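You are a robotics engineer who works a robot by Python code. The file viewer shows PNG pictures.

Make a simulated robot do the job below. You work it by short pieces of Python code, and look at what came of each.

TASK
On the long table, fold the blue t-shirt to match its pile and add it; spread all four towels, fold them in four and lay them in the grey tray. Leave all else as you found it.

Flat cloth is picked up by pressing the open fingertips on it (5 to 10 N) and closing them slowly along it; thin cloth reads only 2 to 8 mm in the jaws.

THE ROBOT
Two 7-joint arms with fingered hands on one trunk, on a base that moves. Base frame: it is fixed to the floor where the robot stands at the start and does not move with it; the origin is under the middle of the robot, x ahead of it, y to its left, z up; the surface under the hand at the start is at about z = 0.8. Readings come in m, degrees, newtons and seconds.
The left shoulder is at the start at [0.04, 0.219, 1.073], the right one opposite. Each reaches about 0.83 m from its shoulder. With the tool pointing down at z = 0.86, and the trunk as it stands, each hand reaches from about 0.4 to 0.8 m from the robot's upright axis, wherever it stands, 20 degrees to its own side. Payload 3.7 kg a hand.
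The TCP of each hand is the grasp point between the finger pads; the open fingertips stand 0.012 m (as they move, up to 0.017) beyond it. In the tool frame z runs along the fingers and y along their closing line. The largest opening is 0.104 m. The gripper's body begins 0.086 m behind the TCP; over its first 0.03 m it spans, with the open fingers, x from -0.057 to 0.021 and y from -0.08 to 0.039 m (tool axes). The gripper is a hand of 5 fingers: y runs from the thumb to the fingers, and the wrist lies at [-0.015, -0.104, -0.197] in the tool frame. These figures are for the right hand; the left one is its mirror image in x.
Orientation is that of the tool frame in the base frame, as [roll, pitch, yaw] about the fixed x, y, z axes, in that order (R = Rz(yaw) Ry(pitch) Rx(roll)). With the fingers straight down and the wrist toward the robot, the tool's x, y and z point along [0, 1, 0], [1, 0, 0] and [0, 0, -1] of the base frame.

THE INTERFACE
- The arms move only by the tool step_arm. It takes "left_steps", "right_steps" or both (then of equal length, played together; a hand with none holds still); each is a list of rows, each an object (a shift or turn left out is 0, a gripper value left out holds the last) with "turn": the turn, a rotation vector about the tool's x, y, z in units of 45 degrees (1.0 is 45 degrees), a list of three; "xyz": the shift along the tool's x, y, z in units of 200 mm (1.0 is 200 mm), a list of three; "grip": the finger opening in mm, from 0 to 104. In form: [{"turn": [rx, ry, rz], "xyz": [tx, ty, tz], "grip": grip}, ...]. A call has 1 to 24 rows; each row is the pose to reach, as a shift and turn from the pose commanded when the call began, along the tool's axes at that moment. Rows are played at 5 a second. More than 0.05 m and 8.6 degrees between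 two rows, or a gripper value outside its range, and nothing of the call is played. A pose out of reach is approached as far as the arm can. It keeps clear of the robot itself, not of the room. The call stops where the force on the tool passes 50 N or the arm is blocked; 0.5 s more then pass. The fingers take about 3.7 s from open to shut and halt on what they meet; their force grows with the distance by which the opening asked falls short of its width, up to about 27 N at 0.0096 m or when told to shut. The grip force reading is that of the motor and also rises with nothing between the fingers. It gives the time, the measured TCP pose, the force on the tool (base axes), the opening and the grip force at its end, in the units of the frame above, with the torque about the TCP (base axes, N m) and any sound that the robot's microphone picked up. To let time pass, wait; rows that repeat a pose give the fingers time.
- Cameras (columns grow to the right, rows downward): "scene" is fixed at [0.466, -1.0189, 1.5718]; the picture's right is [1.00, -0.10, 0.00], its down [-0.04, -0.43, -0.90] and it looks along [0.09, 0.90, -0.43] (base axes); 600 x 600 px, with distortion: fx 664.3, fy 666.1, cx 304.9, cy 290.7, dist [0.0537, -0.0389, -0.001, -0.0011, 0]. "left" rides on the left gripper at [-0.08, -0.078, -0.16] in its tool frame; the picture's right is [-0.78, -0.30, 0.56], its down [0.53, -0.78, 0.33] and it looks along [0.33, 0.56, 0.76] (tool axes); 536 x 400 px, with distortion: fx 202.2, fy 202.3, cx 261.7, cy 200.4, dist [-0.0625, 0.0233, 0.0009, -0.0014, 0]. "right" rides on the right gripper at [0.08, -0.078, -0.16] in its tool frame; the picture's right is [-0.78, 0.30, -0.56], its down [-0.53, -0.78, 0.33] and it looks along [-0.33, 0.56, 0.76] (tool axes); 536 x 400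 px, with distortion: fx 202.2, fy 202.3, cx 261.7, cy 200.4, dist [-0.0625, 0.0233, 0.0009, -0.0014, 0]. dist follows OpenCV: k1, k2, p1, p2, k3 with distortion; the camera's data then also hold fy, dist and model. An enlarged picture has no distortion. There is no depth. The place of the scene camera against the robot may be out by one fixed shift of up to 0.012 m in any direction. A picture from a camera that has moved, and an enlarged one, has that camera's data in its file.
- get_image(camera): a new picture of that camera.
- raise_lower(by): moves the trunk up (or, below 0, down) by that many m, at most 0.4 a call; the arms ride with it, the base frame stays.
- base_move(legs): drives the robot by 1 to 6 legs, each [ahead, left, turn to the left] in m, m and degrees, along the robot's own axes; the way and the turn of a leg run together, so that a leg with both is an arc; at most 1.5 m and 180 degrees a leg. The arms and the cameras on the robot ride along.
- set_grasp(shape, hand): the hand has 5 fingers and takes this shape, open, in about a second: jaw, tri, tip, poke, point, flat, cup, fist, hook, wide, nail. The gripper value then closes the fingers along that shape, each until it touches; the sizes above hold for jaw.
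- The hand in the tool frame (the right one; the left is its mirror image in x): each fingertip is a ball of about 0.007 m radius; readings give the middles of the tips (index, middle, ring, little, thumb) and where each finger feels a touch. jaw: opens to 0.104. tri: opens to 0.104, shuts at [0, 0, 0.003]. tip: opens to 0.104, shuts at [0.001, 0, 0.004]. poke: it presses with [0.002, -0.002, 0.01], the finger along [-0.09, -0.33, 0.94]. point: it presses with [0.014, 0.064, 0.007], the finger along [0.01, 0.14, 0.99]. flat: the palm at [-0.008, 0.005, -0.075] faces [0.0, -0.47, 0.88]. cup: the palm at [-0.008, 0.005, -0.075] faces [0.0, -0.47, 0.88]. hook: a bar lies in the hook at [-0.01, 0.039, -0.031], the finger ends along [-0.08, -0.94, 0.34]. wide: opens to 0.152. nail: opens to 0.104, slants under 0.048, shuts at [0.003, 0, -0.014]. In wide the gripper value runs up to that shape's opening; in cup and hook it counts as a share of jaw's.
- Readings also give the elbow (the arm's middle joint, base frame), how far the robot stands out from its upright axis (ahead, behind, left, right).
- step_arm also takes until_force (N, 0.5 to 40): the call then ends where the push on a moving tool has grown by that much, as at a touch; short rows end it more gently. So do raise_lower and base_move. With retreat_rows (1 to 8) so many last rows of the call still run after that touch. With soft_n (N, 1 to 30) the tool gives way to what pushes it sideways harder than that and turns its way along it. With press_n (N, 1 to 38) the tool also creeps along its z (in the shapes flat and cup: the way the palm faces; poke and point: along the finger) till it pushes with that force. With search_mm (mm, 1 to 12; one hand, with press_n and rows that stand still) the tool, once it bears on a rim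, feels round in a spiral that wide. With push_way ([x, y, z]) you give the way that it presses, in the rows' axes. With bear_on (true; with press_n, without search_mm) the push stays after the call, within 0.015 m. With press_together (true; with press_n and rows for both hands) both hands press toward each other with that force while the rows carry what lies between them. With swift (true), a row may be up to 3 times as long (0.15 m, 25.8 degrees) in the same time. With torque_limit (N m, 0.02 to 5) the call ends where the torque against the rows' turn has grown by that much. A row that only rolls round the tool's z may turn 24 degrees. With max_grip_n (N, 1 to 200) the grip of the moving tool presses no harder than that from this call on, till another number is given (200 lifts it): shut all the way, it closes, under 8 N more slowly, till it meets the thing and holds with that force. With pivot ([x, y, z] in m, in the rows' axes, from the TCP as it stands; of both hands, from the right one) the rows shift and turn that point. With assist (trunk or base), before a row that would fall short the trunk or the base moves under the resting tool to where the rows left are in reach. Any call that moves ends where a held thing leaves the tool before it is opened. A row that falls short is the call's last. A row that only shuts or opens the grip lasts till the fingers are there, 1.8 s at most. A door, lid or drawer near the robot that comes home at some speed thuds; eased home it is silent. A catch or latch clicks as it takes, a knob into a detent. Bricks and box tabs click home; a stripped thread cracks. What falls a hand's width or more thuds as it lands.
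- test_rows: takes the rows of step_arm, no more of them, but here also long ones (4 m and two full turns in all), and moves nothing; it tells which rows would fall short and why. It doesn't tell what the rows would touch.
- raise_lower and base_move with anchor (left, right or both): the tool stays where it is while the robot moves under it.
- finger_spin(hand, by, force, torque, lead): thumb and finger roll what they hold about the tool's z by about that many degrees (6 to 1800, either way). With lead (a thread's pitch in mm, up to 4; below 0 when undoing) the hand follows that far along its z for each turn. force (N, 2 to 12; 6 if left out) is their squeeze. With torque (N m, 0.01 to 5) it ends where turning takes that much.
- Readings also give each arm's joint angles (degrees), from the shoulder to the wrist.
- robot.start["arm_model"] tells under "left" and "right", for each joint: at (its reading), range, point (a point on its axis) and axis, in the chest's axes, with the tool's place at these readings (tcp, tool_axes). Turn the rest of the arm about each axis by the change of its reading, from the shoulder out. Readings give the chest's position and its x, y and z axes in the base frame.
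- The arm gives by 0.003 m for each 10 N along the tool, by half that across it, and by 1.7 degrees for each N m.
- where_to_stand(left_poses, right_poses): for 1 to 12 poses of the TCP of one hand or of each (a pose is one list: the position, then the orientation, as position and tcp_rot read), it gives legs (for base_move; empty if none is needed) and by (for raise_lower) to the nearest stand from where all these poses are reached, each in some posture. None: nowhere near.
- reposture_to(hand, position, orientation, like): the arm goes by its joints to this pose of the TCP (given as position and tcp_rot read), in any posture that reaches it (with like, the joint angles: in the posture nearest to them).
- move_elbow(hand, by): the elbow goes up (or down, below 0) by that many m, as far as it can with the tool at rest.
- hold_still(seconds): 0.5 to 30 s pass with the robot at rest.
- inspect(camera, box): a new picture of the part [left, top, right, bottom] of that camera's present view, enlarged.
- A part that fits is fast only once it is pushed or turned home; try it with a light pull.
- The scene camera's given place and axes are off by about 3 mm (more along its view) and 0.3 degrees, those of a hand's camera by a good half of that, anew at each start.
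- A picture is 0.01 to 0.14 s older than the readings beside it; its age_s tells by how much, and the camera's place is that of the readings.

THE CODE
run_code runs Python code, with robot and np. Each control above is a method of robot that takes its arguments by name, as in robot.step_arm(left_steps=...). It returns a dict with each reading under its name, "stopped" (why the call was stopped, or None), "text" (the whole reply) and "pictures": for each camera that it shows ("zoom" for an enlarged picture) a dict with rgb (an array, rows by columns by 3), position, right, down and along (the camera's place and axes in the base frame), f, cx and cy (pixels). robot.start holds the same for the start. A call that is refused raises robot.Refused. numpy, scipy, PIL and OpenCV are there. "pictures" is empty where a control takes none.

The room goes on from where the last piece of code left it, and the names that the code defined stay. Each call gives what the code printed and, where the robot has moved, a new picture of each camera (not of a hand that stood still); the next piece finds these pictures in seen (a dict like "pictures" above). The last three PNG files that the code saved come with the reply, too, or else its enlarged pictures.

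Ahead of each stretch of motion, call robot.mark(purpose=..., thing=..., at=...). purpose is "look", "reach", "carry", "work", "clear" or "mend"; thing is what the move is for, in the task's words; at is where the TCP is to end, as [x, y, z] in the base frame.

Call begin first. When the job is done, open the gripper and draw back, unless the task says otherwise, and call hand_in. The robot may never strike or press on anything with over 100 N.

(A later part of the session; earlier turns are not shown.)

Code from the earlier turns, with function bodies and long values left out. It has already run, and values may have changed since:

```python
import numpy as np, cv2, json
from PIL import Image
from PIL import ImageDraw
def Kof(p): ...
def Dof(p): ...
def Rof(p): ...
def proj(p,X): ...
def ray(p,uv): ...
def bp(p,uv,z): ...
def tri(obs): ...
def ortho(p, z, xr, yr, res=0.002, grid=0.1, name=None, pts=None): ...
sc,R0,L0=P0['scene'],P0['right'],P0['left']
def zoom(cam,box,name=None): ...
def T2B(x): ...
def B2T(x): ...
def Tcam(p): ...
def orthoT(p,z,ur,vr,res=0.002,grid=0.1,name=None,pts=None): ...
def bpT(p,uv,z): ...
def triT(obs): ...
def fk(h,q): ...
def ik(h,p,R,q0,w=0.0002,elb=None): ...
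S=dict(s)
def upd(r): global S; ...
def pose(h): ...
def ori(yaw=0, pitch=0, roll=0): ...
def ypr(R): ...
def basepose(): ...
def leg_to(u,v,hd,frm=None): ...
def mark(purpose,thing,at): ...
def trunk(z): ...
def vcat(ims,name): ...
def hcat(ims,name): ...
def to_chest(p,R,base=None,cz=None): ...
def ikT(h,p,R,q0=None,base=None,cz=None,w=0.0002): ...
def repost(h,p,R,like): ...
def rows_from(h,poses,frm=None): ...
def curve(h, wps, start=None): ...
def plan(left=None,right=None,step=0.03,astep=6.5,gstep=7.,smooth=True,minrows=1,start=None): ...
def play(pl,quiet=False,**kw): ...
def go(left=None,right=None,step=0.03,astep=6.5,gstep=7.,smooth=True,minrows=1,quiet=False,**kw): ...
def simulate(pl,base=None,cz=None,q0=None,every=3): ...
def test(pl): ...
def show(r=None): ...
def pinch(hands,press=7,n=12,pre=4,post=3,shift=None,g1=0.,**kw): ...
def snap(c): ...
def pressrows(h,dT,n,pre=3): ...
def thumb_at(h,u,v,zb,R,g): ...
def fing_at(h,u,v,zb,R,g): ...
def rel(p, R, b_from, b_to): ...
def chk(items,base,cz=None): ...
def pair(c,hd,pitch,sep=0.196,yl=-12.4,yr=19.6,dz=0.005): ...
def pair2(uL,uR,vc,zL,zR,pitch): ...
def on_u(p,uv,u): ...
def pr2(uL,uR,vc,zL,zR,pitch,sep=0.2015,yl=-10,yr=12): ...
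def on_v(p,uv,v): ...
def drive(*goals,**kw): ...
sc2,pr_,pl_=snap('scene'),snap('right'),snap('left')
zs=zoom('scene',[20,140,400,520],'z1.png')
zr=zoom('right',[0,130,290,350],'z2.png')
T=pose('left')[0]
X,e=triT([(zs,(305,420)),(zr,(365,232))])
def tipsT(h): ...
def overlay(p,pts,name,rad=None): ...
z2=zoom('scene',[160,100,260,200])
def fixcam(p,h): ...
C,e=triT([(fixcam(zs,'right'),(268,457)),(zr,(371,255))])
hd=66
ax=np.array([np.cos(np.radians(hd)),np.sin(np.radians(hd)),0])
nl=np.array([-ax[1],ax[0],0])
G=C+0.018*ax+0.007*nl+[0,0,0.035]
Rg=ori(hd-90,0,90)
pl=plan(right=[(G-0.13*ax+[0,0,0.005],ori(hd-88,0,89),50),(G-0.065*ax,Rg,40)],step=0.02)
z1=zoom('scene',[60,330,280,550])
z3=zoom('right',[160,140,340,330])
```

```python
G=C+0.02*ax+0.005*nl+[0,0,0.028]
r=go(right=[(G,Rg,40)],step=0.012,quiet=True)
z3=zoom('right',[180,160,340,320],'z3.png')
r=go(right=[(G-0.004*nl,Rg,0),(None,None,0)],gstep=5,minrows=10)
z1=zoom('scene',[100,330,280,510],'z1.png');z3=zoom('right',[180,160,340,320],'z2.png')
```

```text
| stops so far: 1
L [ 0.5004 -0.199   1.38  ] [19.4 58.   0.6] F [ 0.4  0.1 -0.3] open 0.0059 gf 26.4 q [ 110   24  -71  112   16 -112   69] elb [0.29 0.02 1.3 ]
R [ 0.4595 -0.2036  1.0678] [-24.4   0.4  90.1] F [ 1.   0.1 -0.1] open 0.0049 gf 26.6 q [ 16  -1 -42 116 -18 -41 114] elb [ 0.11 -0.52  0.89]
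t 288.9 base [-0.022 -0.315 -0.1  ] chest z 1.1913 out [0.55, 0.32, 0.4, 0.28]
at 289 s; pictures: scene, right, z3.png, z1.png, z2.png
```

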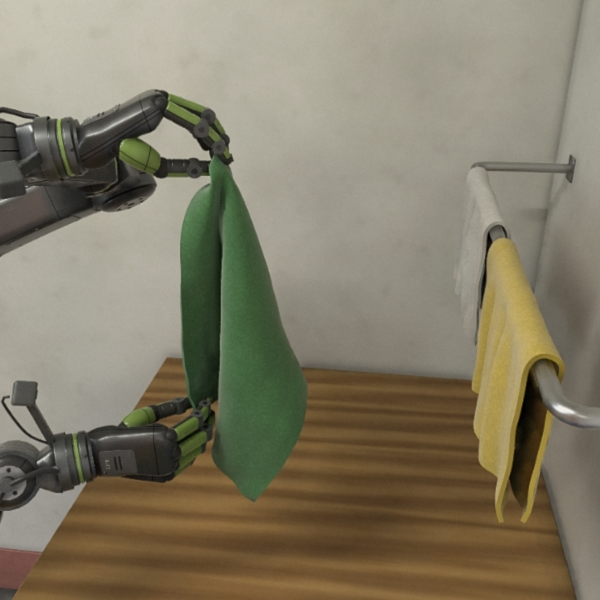

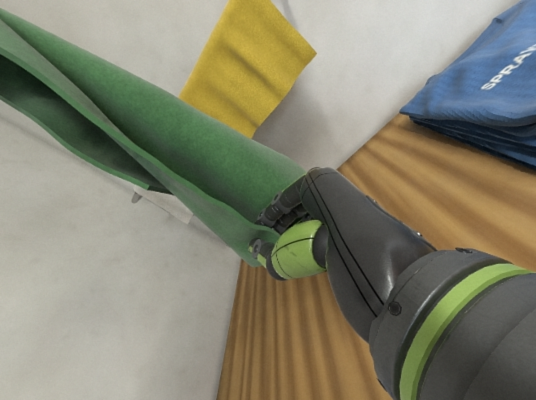

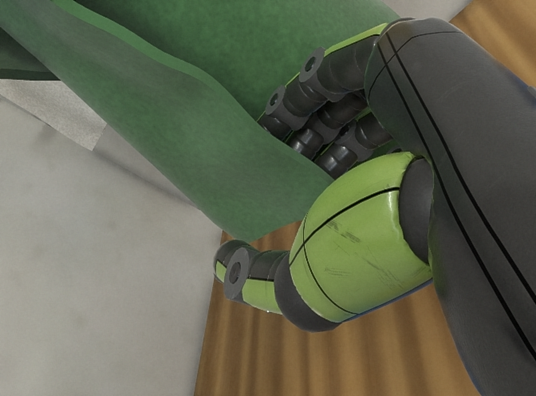

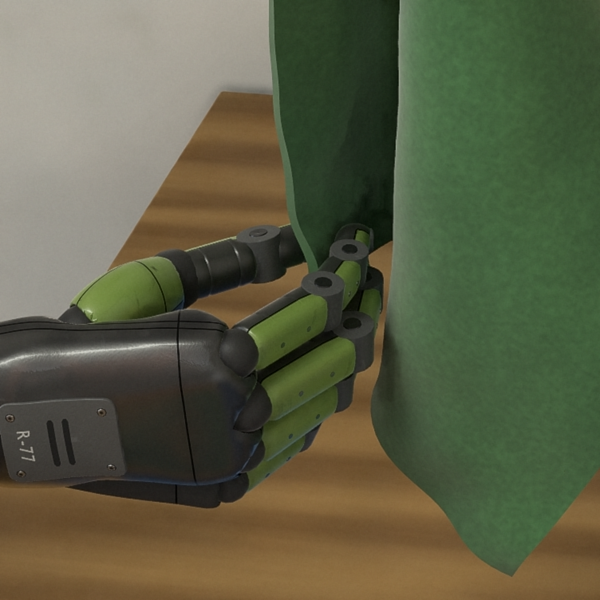

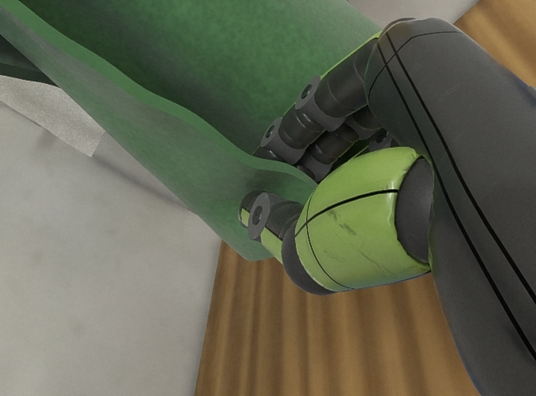

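```python
mark('work','green towel',[0.58,-0.24,1.15])
pl=plan(left=[([0.52,-0.14,1.33],ori(10,50)),([0.555,-0.09,1.24],ori(0,40)),([0.58,-0.075,1.16],ori(-8,32))],
        right=[([0.49,-0.29,1.06],ori(-14,10,62)),([0.54,-0.37,1.09],ori(-4,22,32)),([0.58,-0.405,1.155],ori(5,32,5))],step=0.02,astep=5)
simulate(pl,every=5)
print([round(float(np.linalg.norm(a[0]-b[0])),3) for a,b in zip(pl['left'],pl['right'])])
r=play(pl)
zoom('scene',[180,330,480,600],'z1.png');
```

```text
l 0 [ 0.502 -0.192  1.376] [ 110   26  -70  113   17 -111   69] elb [0.29 0.03 1.3 ] 
l 5 [ 0.516 -0.15   1.341] [ 103   38  -65  118   24 -100   67] elb [0.27 0.08 1.26] 
l 10 [ 0.55  -0.095  1.255] [ 90  53 -60 117  34 -77  59] elb [0.22 0.15 1.2 ] 
l 15 [ 0.574 -0.077  1.181] [ 83  58 -62 112  42 -62  51] elb [0.2  0.17 1.18] 
l 17 [ 0.58  -0.075  1.16 ] [ 81  58 -63 109  44 -58  48] elb [0.2  0.17 1.17] 
r 0 [ 0.462 -0.213  1.066] [ 18   3 -42 118 -14 -43 112] elb [ 0.13 -0.54  0.89] 
r 5 [ 0.483 -0.275  1.06 ] [ 33  21 -42 121  11 -55  98] elb [ 0.19 -0.64  0.95] 
r 10 [ 0.532 -0.36   1.083] [ 53  33 -44 116  29 -66  73] elb [ 0.24 -0.69  1.04] 
r 15 [ 0.57  -0.399  1.135] [ 67  32 -50 111  27 -76  58] elb [ 0.28 -0.69  1.1 ] 
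r 17 [ 0.58  -0.405  1.155] [ 72  31 -52 109  26 -78  54] elb [ 0.29 -0.68  1.12] 
[0.314, 0.313, 0.312, 0.311, 0.31, 0.309, 0.31, 0.311, 0.312, 0.314, 0.317, 0.318, 0.319, 0.321, 0.323, 0.325, 0.328, 0.33]
  | stops so far: 1
L [ 0.5807 -0.0778  1.1606] [-7.8 32.2 -0.2] F [ 0.5  0.1 -0.1] open 0.0056 gf 27.1 q [ 83  59 -65 109  44 -57  49] elb [0.2  0.16 1.18]
R [ 0.581  -0.4048  1.1543] [ 4.8 31.8  5.3] F [ 0.3 -0.3 -0.1] open 0.0007 gf 27.2 q [ 75  33 -57 108  28 -76  58] elb [ 0.28 -0.69  1.13]
t 294.1 base [-0.022 -0.315 -0.1  ] chest z 1.191 out [0.64, 0.32, 0.56, 0.45]
at 294 s; pictures: scene, right, left, z1.png
```

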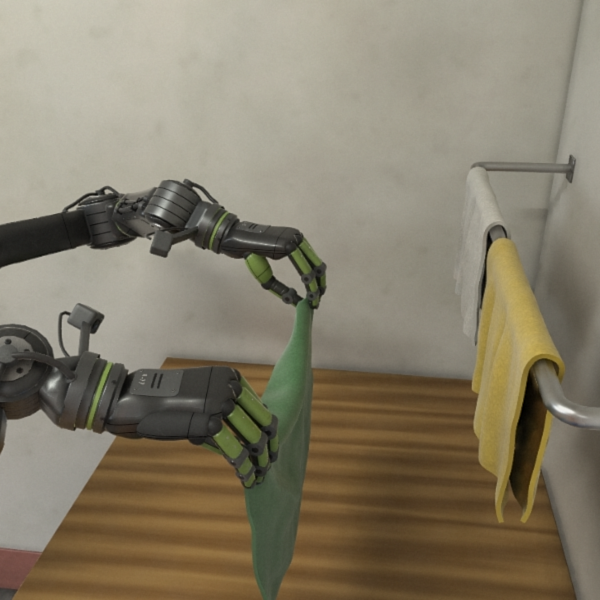

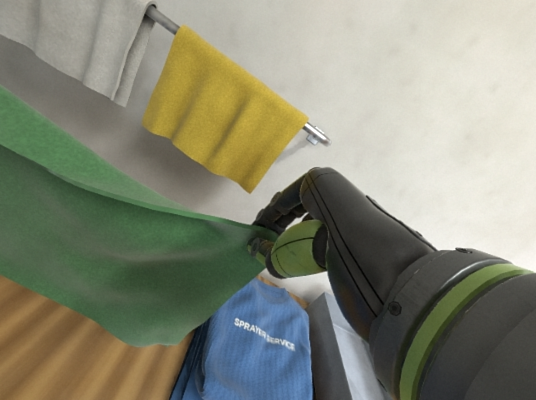

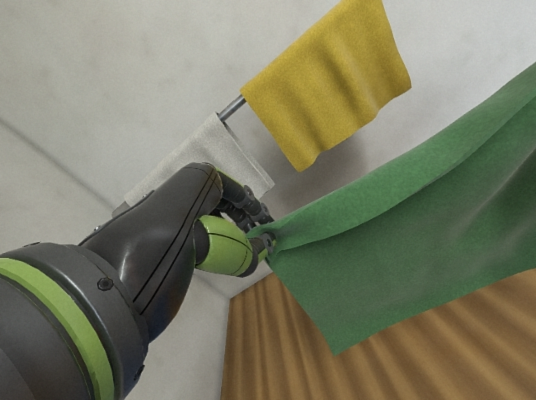

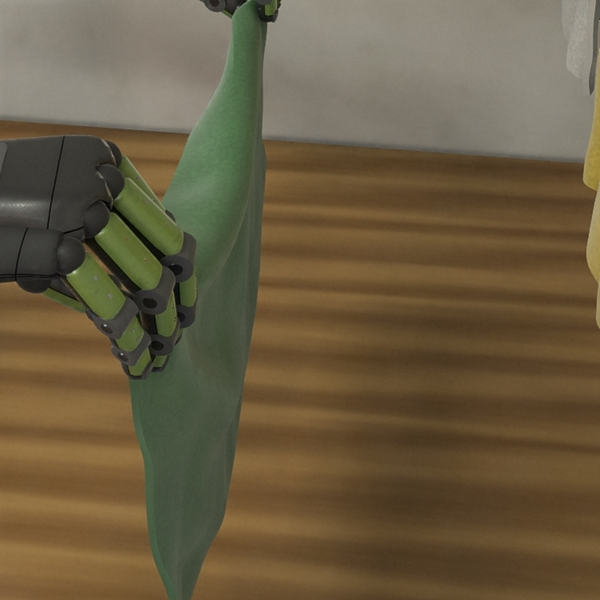

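```python
for u in [0.57,0.59,0.61]:
    print(u,on_u(seen['left'],[(337,354)],u),on_u(seen['right'],[(135,346),(178,343)],u))
print(on_v(fixcam(seen['scene'],'right'),[(268,600)],-0.40))
```

```text
0.57 [[ 0.57  -0.039  0.959]] [[ 0.57   -0.3687  0.9108]
 [ 0.57   -0.4124  0.9603]]
0.59 [[ 0.59   -0.026   0.9195]] [[ 0.59   -0.3707  0.8642]
 [ 0.59   -0.4204  0.9204]]
0.61 [[ 0.61   -0.0129  0.88  ]] [[ 0.61   -0.3727  0.8177]
 [ 0.61   -0.4283  0.8805]]
[[ 0.5858 -0.4     0.9681]]
at 294 s; pictures: none, as the robot has not moved
```

```python
Rl=lambda p:ori(-8,p);Rr=lambda p:ori(5,p,3)
pl=plan(left=[([0.615,-0.056,1.07],Rl(32)),([0.575,-0.052,1.015],Rl(32)),([0.47,-0.052,0.92],Rl(28)),([0.385,-0.052,0.852],Rl(22)),([0.36,-0.052,0.838],Rl(18))],
        right=[([0.615,-0.388,1.07],Rr(32)),([0.575,-0.386,1.012],Rr(34)),([0.465,-0.386,0.915],Rr(36)),([0.37,-0.386,0.845],Rr(38)),([0.34,-0.386,0.83],Rr(38))],step=0.02,astep=5)
simulate(pl,every=6)
r=play(pl)
hcat([orthoT(snap('left'),0.803,(0.25,0.72),(-0.5,0.08),0.0011,grid=0.05),orthoT(snap('right'),0.797,(0.25,0.72),(-0.5,0.08),0.0011,grid=0.05)],'a.png')
zoom('scene',[120,400,360,600],'z1.png');
```

```text
l 0 [ 0.591 -0.074  1.148] [ 81  58 -66 108  43 -55  49] elb [0.2  0.16 1.17] 
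l 6 [ 0.613 -0.055  1.06 ] [ 71  58 -68 102  32 -44  53] elb [0.19 0.17 1.14] 
l 12 [ 0.511 -0.052  0.955] [ 51  70 -68 120   9 -43  74] elb [0.12 0.2  1.12] 
l 18 [ 0.413 -0.052  0.872] [ 36  76 -73 129 -11 -46  89] elb [0.08 0.21 1.12] 
l 23 [ 0.36  -0.052  0.838] [ 31  78 -77 133 -14 -48  91] elb [0.07 0.21 1.12] 
r 0 [ 0.591 -0.402  1.143] [ 74  32 -58 106  26 -74  58] elb [ 0.29 -0.69  1.13] 
r 6 [ 0.613 -0.387  1.06 ] [ 66  29 -63 101  14 -67  62] elb [ 0.28 -0.67  1.09] 
r 12 [ 0.509 -0.386  0.95 ] [ 47  36 -69 119 -11 -71  76] elb [ 0.22 -0.7   1.01] 
r 18 [ 0.402 -0.386  0.866] [ 30  39 -80 126 -38 -75  87] elb [ 0.15 -0.72  0.97] 
r 23 [ 0.34  -0.386  0.83 ] [ 21  39 -87 126 -52 -78  92] elb [ 0.11 -0.72  0.95] 
  | stops so far: 1
L [ 0.36   -0.0511  0.8374] [-8.  17.9 -0.1] F [ 0.5 -0.8 -0.1] open 0.0056 gf 27.6 q [ 30  78 -76 132 -13 -47  91] elb [0.06 0.21 1.12]
R [ 0.3391 -0.3867  0.8302] [ 5.5 37.7  2.8] F [0.7 0.3 0. ] open 0.0007 gf 26.8 q [ 22  39 -86 126 -51 -78  91] elb [ 0.11 -0.72  0.95]
t 302.2 base [-0.022 -0.315 -0.1  ] chest z 1.1908 out [0.43, 0.32, 0.6, 0.47]
at 303 s; pictures: scene, right, left, a.png, z1.png
```

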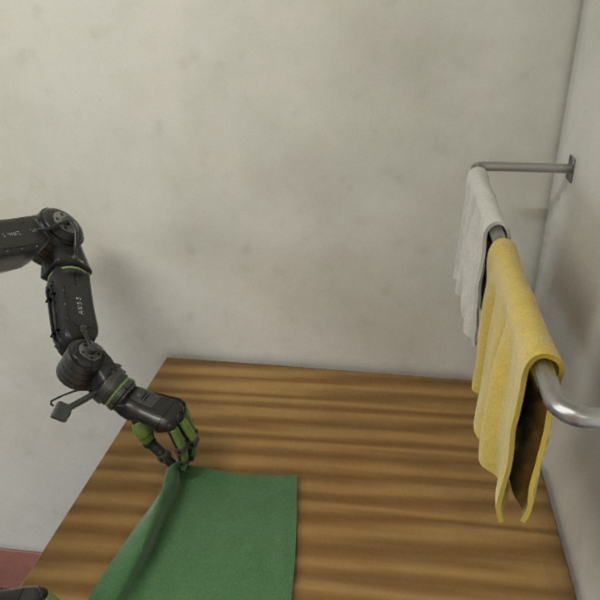

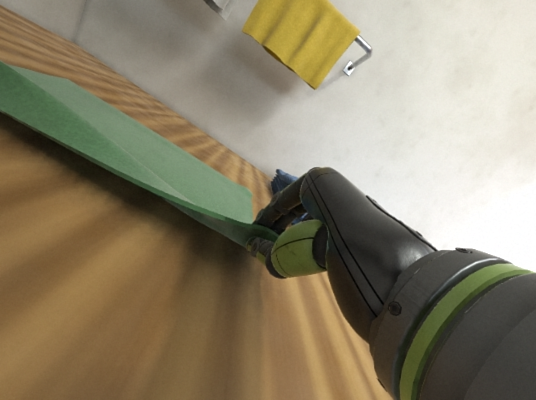

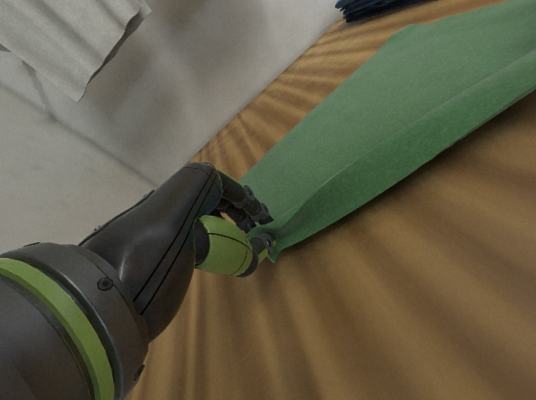

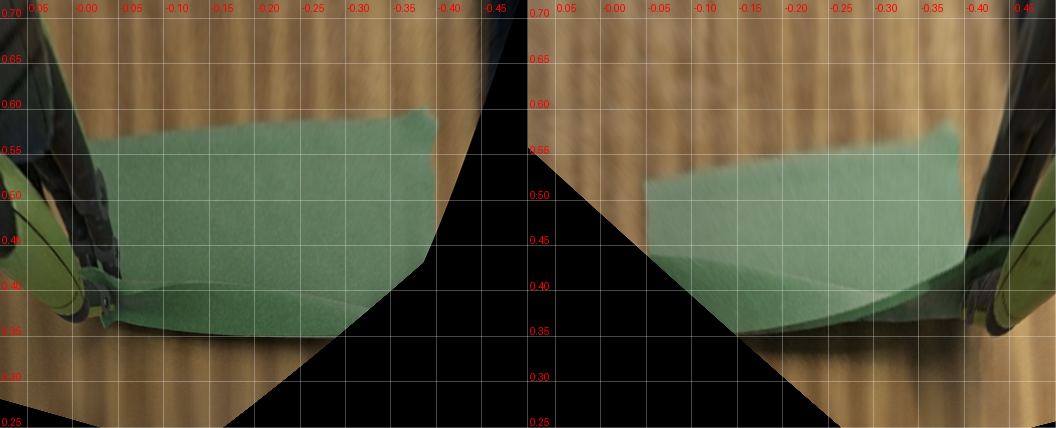

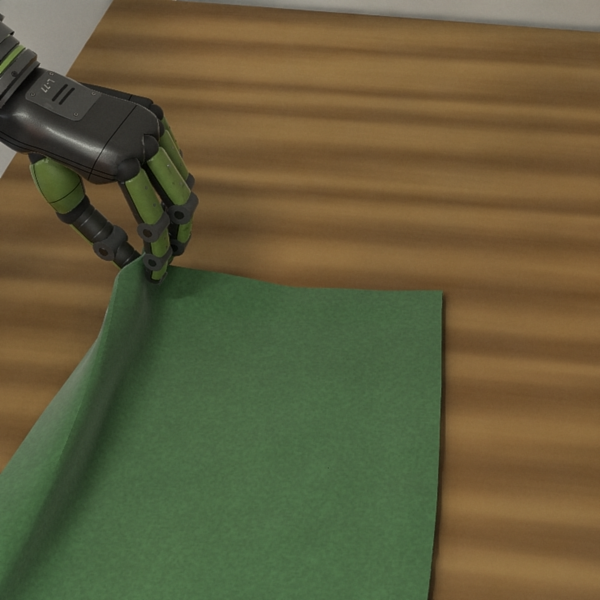

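```python
mark('clear','green towel',[0.33,-0.22,0.93])
r=go(left=[([0.356,-0.051,0.836],None,36),([0.33,-0.051,0.86],ori(-6,14),44),([0.345,-0.051,0.94],ori(-5,0),50)],right=[([0.335,-0.386,0.835],None,32),([0.30,-0.386,0.855],ori(5,28),42),([0.345,-0.386,0.935],ori(5,0),50)],step=0.02,gstep=5.5)
pl_,pr_=snap('left'),snap('right')
hcat([orthoT(pl_,0.803,(0.25,0.72),(-0.5,0.08),0.0011,grid=0.05),orthoT(pr_,0.797,(0.25,0.72),(-0.5,0.08),0.0011,grid=0.05)],'a.png')
zoom('scene',[100,400,340,600],'z1.png');
```

```text
| stops so far: 1
L [ 0.3439 -0.0518  0.94  ] [-5.  -0.1 -0.2] F [ 0.3  0.4 -0.2] open 0.049 gf 0.1 q [ 50  81 -62 141  46 -67  61] elb [0.07 0.21 1.16]
R [ 0.3447 -0.3866  0.9351] [ 4.7  0.3 -0.1] F [ 0.4  0.1 -0.3] open 0.049 gf 0.0 q [  38   24  -53  136   18 -114   60] elb [ 0.21 -0.65  0.96]
t 306.8 base [-0.022 -0.315 -0.1  ] chest z 1.1908 out [0.44, 0.32, 0.6, 0.4]
at 307 s; pictures: scene, right, left, a.png, z1.png
```

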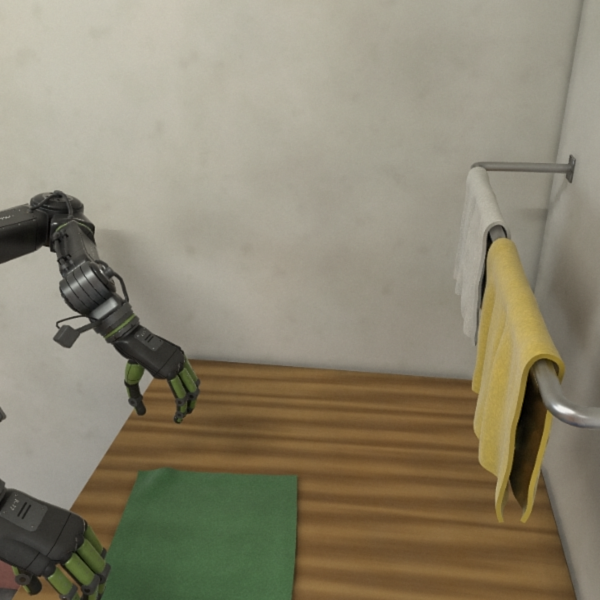

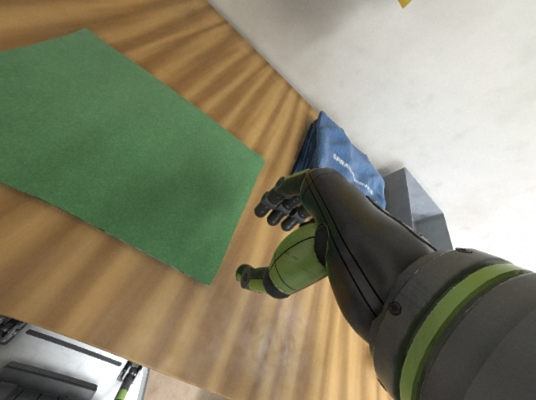

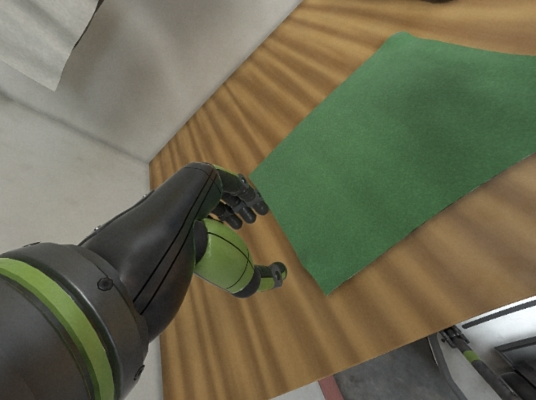

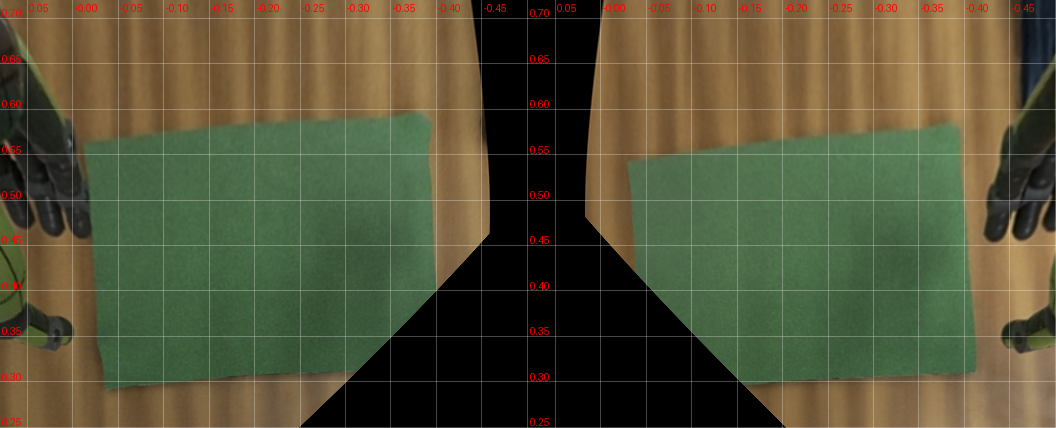

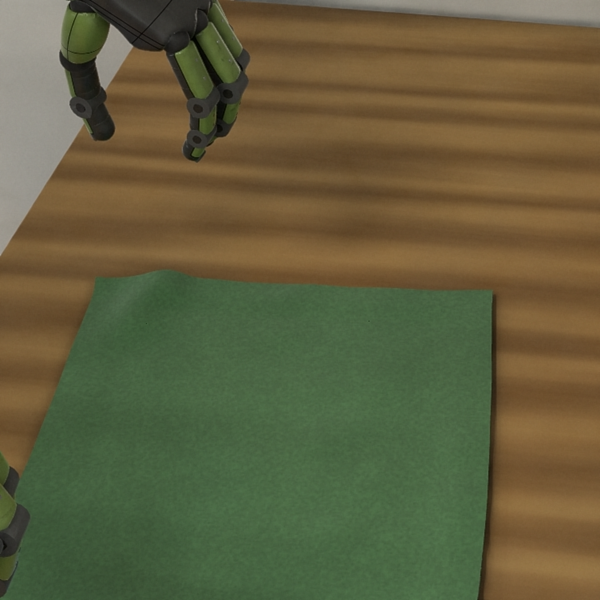

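```python
mark('reach','green towel',[0.322,-0.223,0.812])
r=go(left=[([0.316,-0.06,0.86],ori(3,4),44),([0.314,-0.06,0.815],)],right=[([0.331,-0.386,0.855],ori(3,4),44),([0.330,-0.386,0.809],)],step=0.02,quiet=True)
r=pinch(['left','right'],press=6,n=10,pre=4,post=3,shift={'left':0.014,'right':0.014})
zoom('scene',[110,420,210,520],'z1.png');zoom('right',[180,160,340,320],'z3.png');
```

```text
| left_mean force: [-1.15, -0.43, 6.48]
  | right_mean force: [-0.22, 0.94, 6.04]
  | stops so far: 1
L [ 0.3296 -0.0583  0.8131] [3.  4.6 0. ] F [-0.4  0.4  5.9] open 0.008 gf 27.2 q [ 31  72 -73 134   5 -64  85] elb [0.08 0.2  1.09]
R [ 0.3442 -0.3845  0.8047] [3.2 4.2 0.1] F [-0.4  0.2  5.8] open 0.0032 gf 27.0 q [ 25  31 -66 125  -2 -89  67] elb [ 0.14 -0.68  0.94]
t 312.5 base [-0.022 -0.315 -0.1  ] chest z 1.1909 out [0.42, 0.32, 0.58, 0.44]
at 313 s; pictures: scene, right, left, z1.png, z3.png
```

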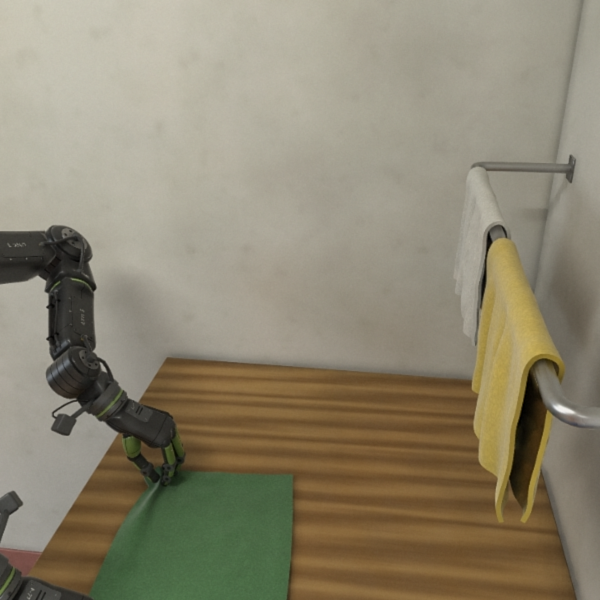

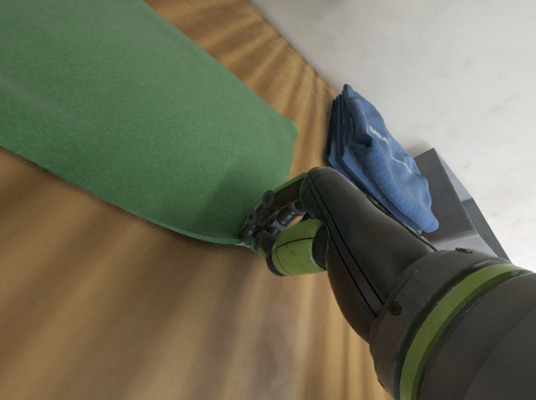

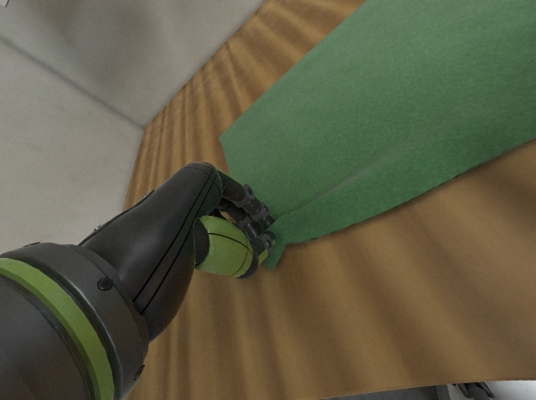

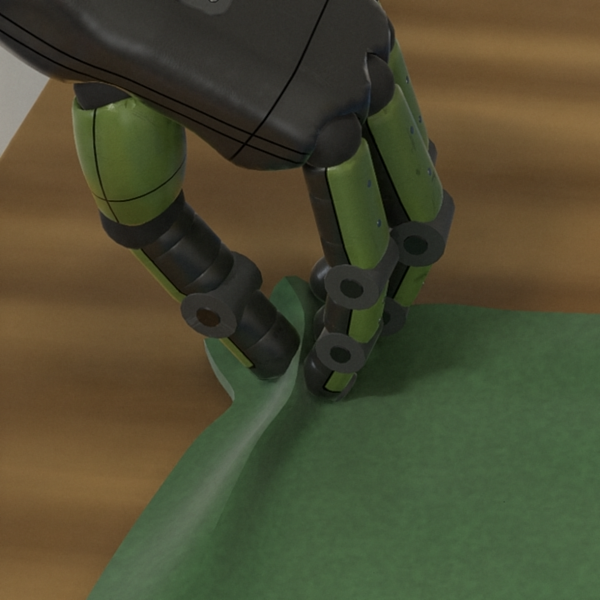

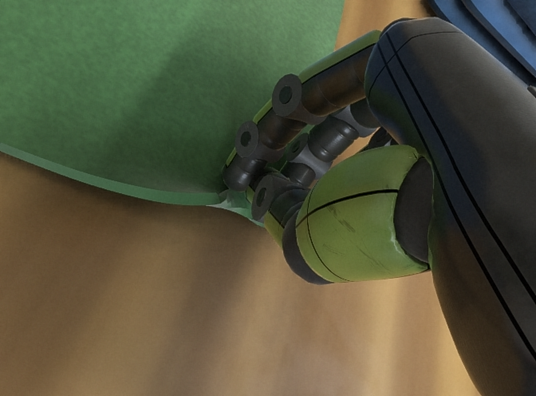

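```python
mark('work','green towel',[0.51,-0.21,0.83])
r=go(left=[([0.338,-0.057,0.838],ori(3,3)),([0.375,-0.054,0.885],ori(3,-2)),([0.415,-0.051,0.915],ori(3,-8))],right=[([0.353,-0.384,0.83],ori(3,3)),([0.393,-0.381,0.878],ori(3,-2)),([0.435,-0.378,0.908],ori(3,-8))],step=0.016)
zoom('scene',[140,380,320,560],'z1.png');
```

```text
| stops so far: 1
L [ 0.4158 -0.0519  0.9111] [ 3.3 -8.2  0.4] F [ 0.3 -1.5 -0.4] open 0.001 gf 26.3 q [ 54  64 -62 121  50 -78  58] elb [0.15 0.18 1.11]
R [ 0.4363 -0.3792  0.9037] [ 2.8 -8.1 -0.1] F [ 0.2  2.2 -0.5] open 0.001 gf 27.2 q [  45   20  -51  111   27 -103   54] elb [ 0.24 -0.63  0.99]
t 315.6 base [-0.022 -0.315 -0.1  ] chest z 1.1909 out [0.52, 0.32, 0.57, 0.38]
at 316 s; pictures: scene, right, left, z1.png
```

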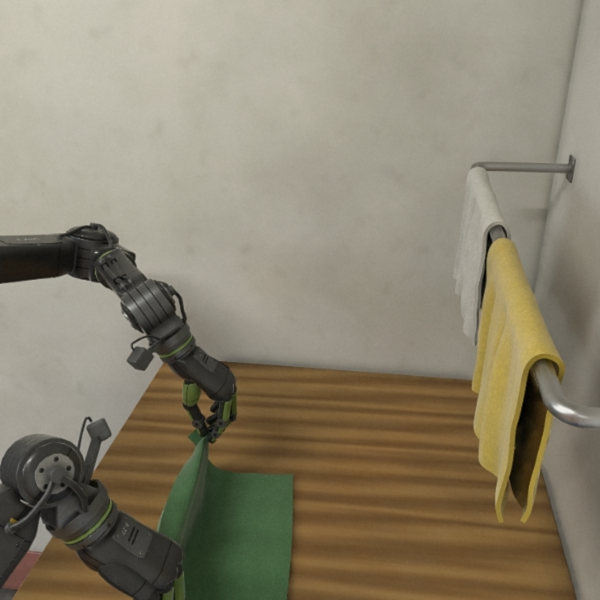

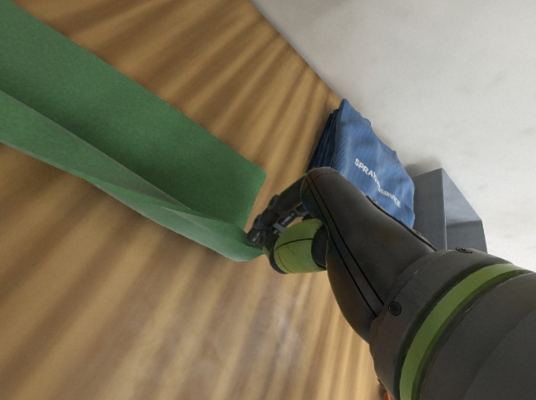

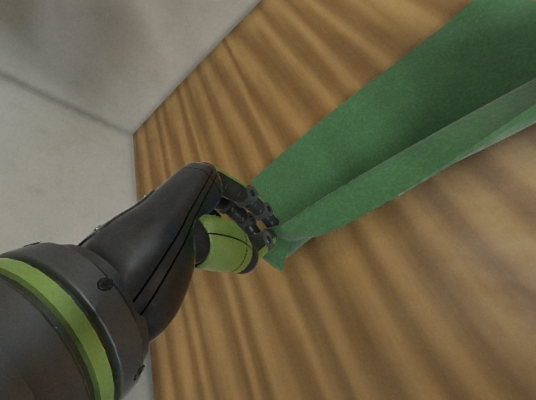

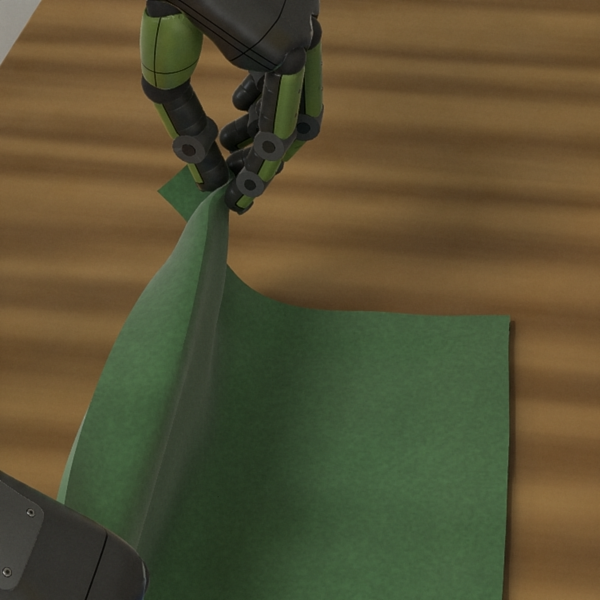

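```python
r=go(left=[([0.462,-0.052,0.885],ori(3,-20),0),([0.497,-0.050,0.835],ori(3,-32),0),([0.497,-0.050,0.838],None,36)],right=[([0.486,-0.373,0.878],ori(3,-20),0),([0.523,-0.371,0.828],ori(3,-32),0),([0.523,-0.371,0.831],None,36)],step=0.014,gstep=5.5)
zoom('scene',[160,420,340,600],'z1.png');
```

```text
| stops so far: 1
L [ 0.4966 -0.0505  0.8384] [  2.8 -32.1  -0.1] F [ 0.4  0.2 -0.5] open 0.036 gf 0.1 q [ 62  40 -67  73  66 -84  32] elb [0.24 0.09 1.08]
R [ 0.523  -0.3698  0.8314] [  3.2 -32.    0.1] F [ 0.8  1.4 -0.3] open 0.0339 gf 0.0 q [ 59   5 -53  55  43 -91  34] elb [ 0.29 -0.55  1.04]
t 321.4 base [-0.022 -0.315 -0.1  ] chest z 1.1914 out [0.64, 0.32, 0.48, 0.31]
at 321 s; pictures: scene, right, left, z1.png
```

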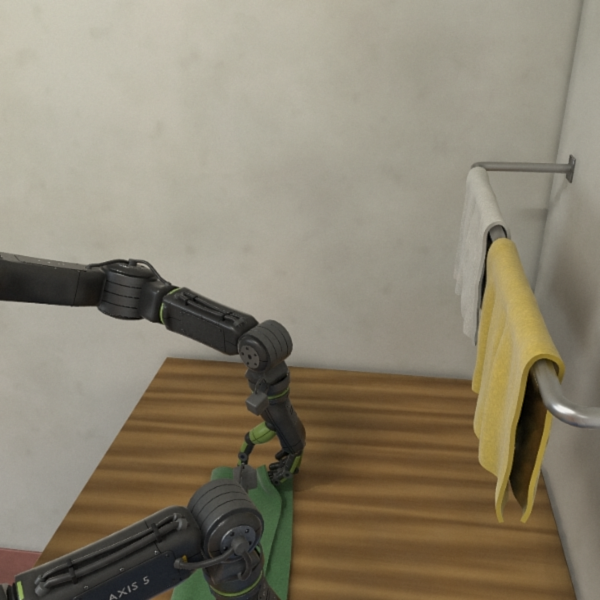

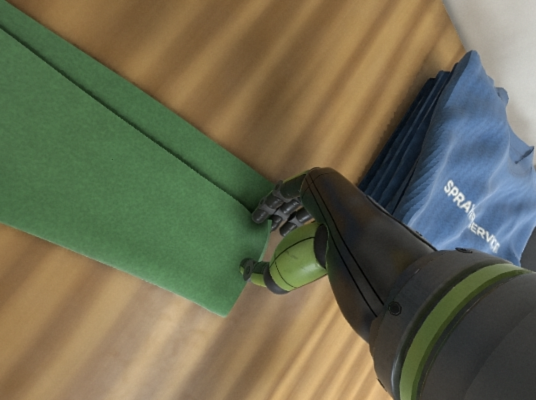

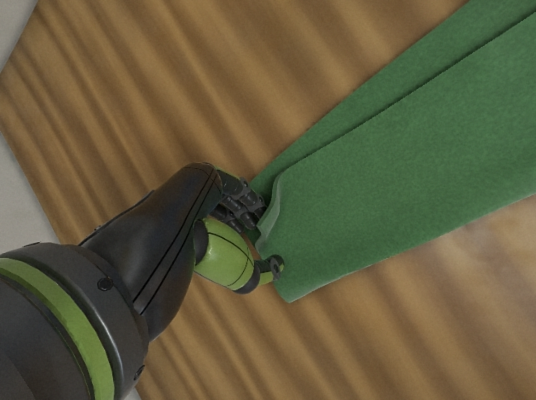

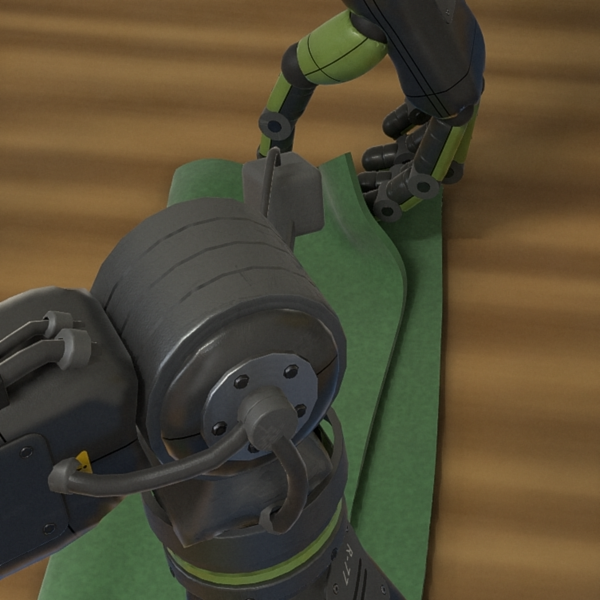

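```python
pl_,pr_=snap('left'),snap('right')
hcat([orthoT(pl_,0.806,(0.35,0.65),(-0.33,0.05),0.0007,grid=0.05),orthoT(pr_,0.80,(0.35,0.65),(-0.47,-0.12),0.0007,grid=0.05)],'a.png')
zoom('left',[200,150,360,320],'z2.png');zoom('right',[170,160,340,330],'z3.png');
```

```text
at 321 s; pictures: a.png, z2.png, z3.png
```

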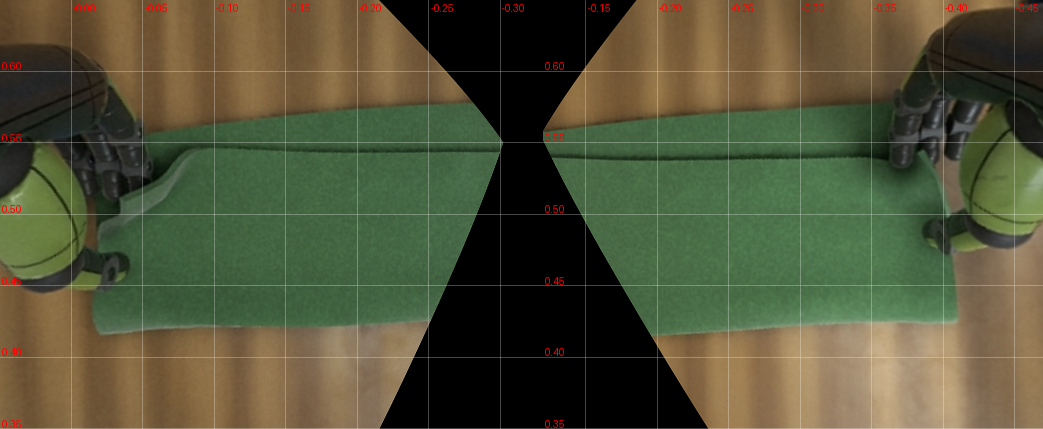

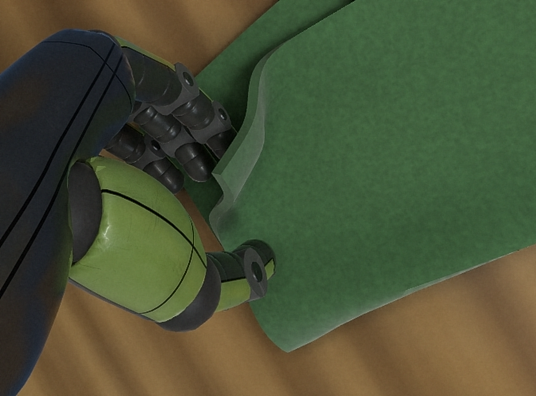

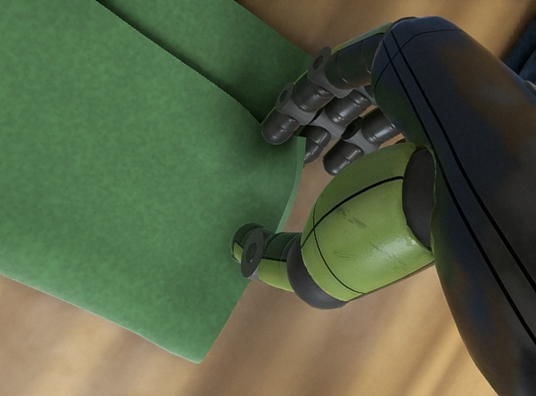

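```python
mark('mend','green towel',[0.47,-0.365,0.82])
Rr=ori(3,-12)
r=go(left=[([0.525,-0.05,0.85],ori(3,-25)),([0.53,-0.045,0.90],ori(0,-10)),([0.50,-0.04,0.93],ori(-10,0))],right=[([0.527,-0.371,0.86],ori(3,-26)),([0.46,-0.365,0.865],ori(3,-16)),(fing_at('right',0.44,-0.362,0.825,Rr,36),Rr)],step=0.018)
pl_,pr_=snap('left'),snap('right')
hcat([orthoT(pl_,0.806,(0.35,0.65),(-0.43,0.05),0.0008,grid=0.05),orthoT(pr_,0.80,(0.35,0.65),(-0.47,-0.12),0.0008,grid=0.05)],'a.png')
zoom('scene',[160,420,340,600],'z1.png');
```

```text
| stops so far: 1
L [ 0.4998 -0.0401  0.9297] [-10.1  -0.   -0.1] F [ 0.6  0.2 -0.3] open 0.036 gf 0.1 q [ 57  61 -60 106  55 -64  35] elb [0.16 0.17 1.11]
R [ 0.4153 -0.3611  0.841 ] [  3.1 -12.1   0.1] F [ 0.7  0.5 -0.7] open 0.0343 gf 0.0 q [ 42  21 -58 107  26 -96  58] elb [ 0.23 -0.63  0.97]
t 323.8 base [-0.022 -0.315 -0.1  ] chest z 1.1911 out [0.59, 0.32, 0.56, 0.38]
at 324 s; pictures: scene, right, left, a.png, z1.png
```

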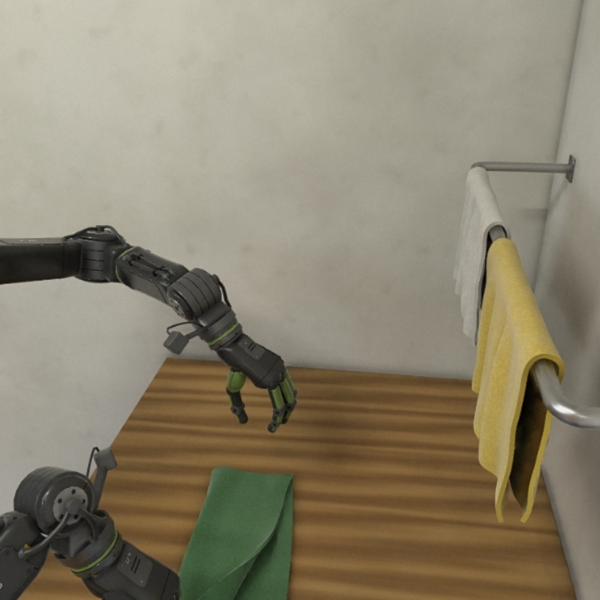

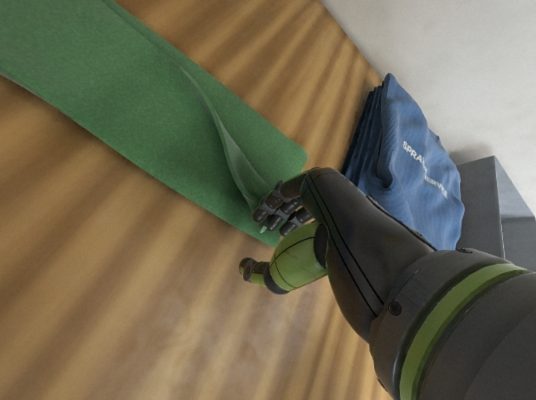

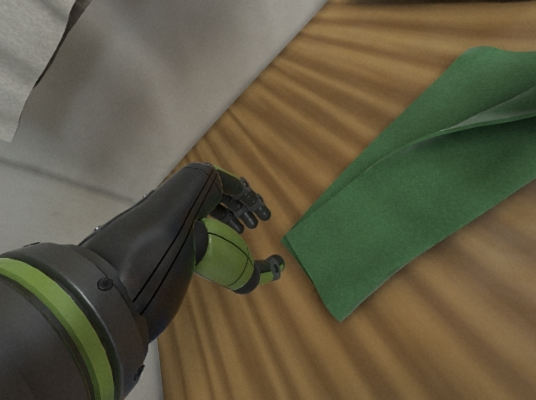

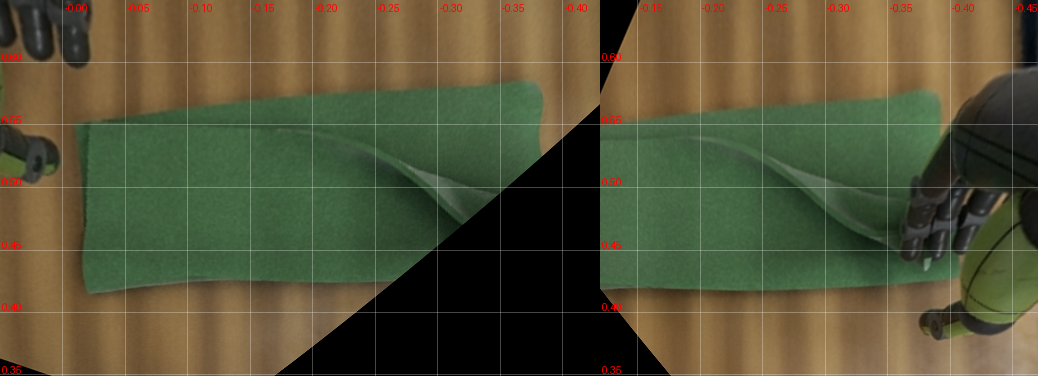

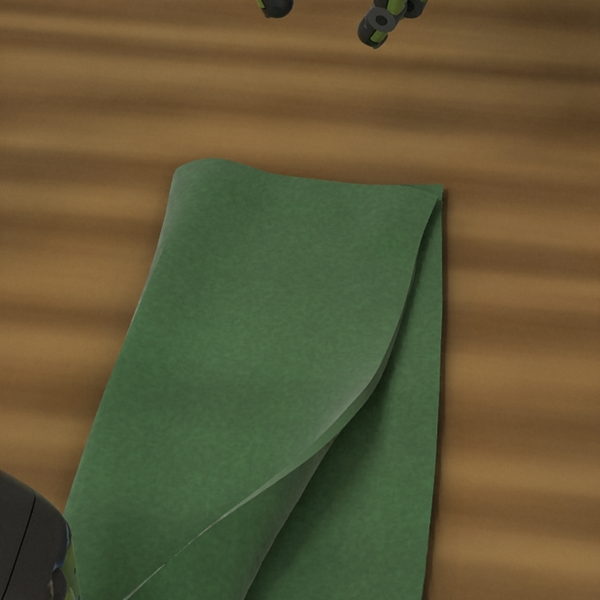

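```python
Rr=ori(3,-28)
r=go(right=[(fing_at('right',0.50,-0.368,0.85,ori(3,-20),36),ori(3,-20),36),(fing_at('right',0.555,-0.372,0.828,Rr,40),Rr,40),(fing_at('right',0.582,-0.374,0.812,Rr,50),Rr,50)],step=0.014)
pl_,pr_=snap('left'),snap('right')
hcat([orthoT(pl_,0.806,(0.35,0.65),(-0.43,0.05),0.0008,grid=0.05),orthoT(pr_,0.80,(0.35,0.65),(-0.47,-0.12),0.0008,grid=0.05)],'a.png')
zoom('right',[170,150,340,320],'z3.png');
```

```text
| stops so far: 1
L [ 0.4996 -0.0399  0.9298] [-10.1  -0.1  -0.1] F [ 0.2  0.  -0.2] open 0.036 gf 0.0 q [ 57  61 -60 107  55 -64  35] elb [0.16 0.17 1.11]
R [ 0.5548 -0.3732  0.8383] [  2.9 -28.1  -0.2] F [ 0.8  1.  -0.4] open 0.0479 gf 0.1 q [ 62   3 -52  48  41 -87  30] elb [ 0.3  -0.54  1.05]
t 326.5 base [-0.022 -0.315 -0.1  ] chest z 1.191 out [0.66, 0.32, 0.56, 0.3]
at 327 s; pictures: scene, right, a.png, z3.png
```

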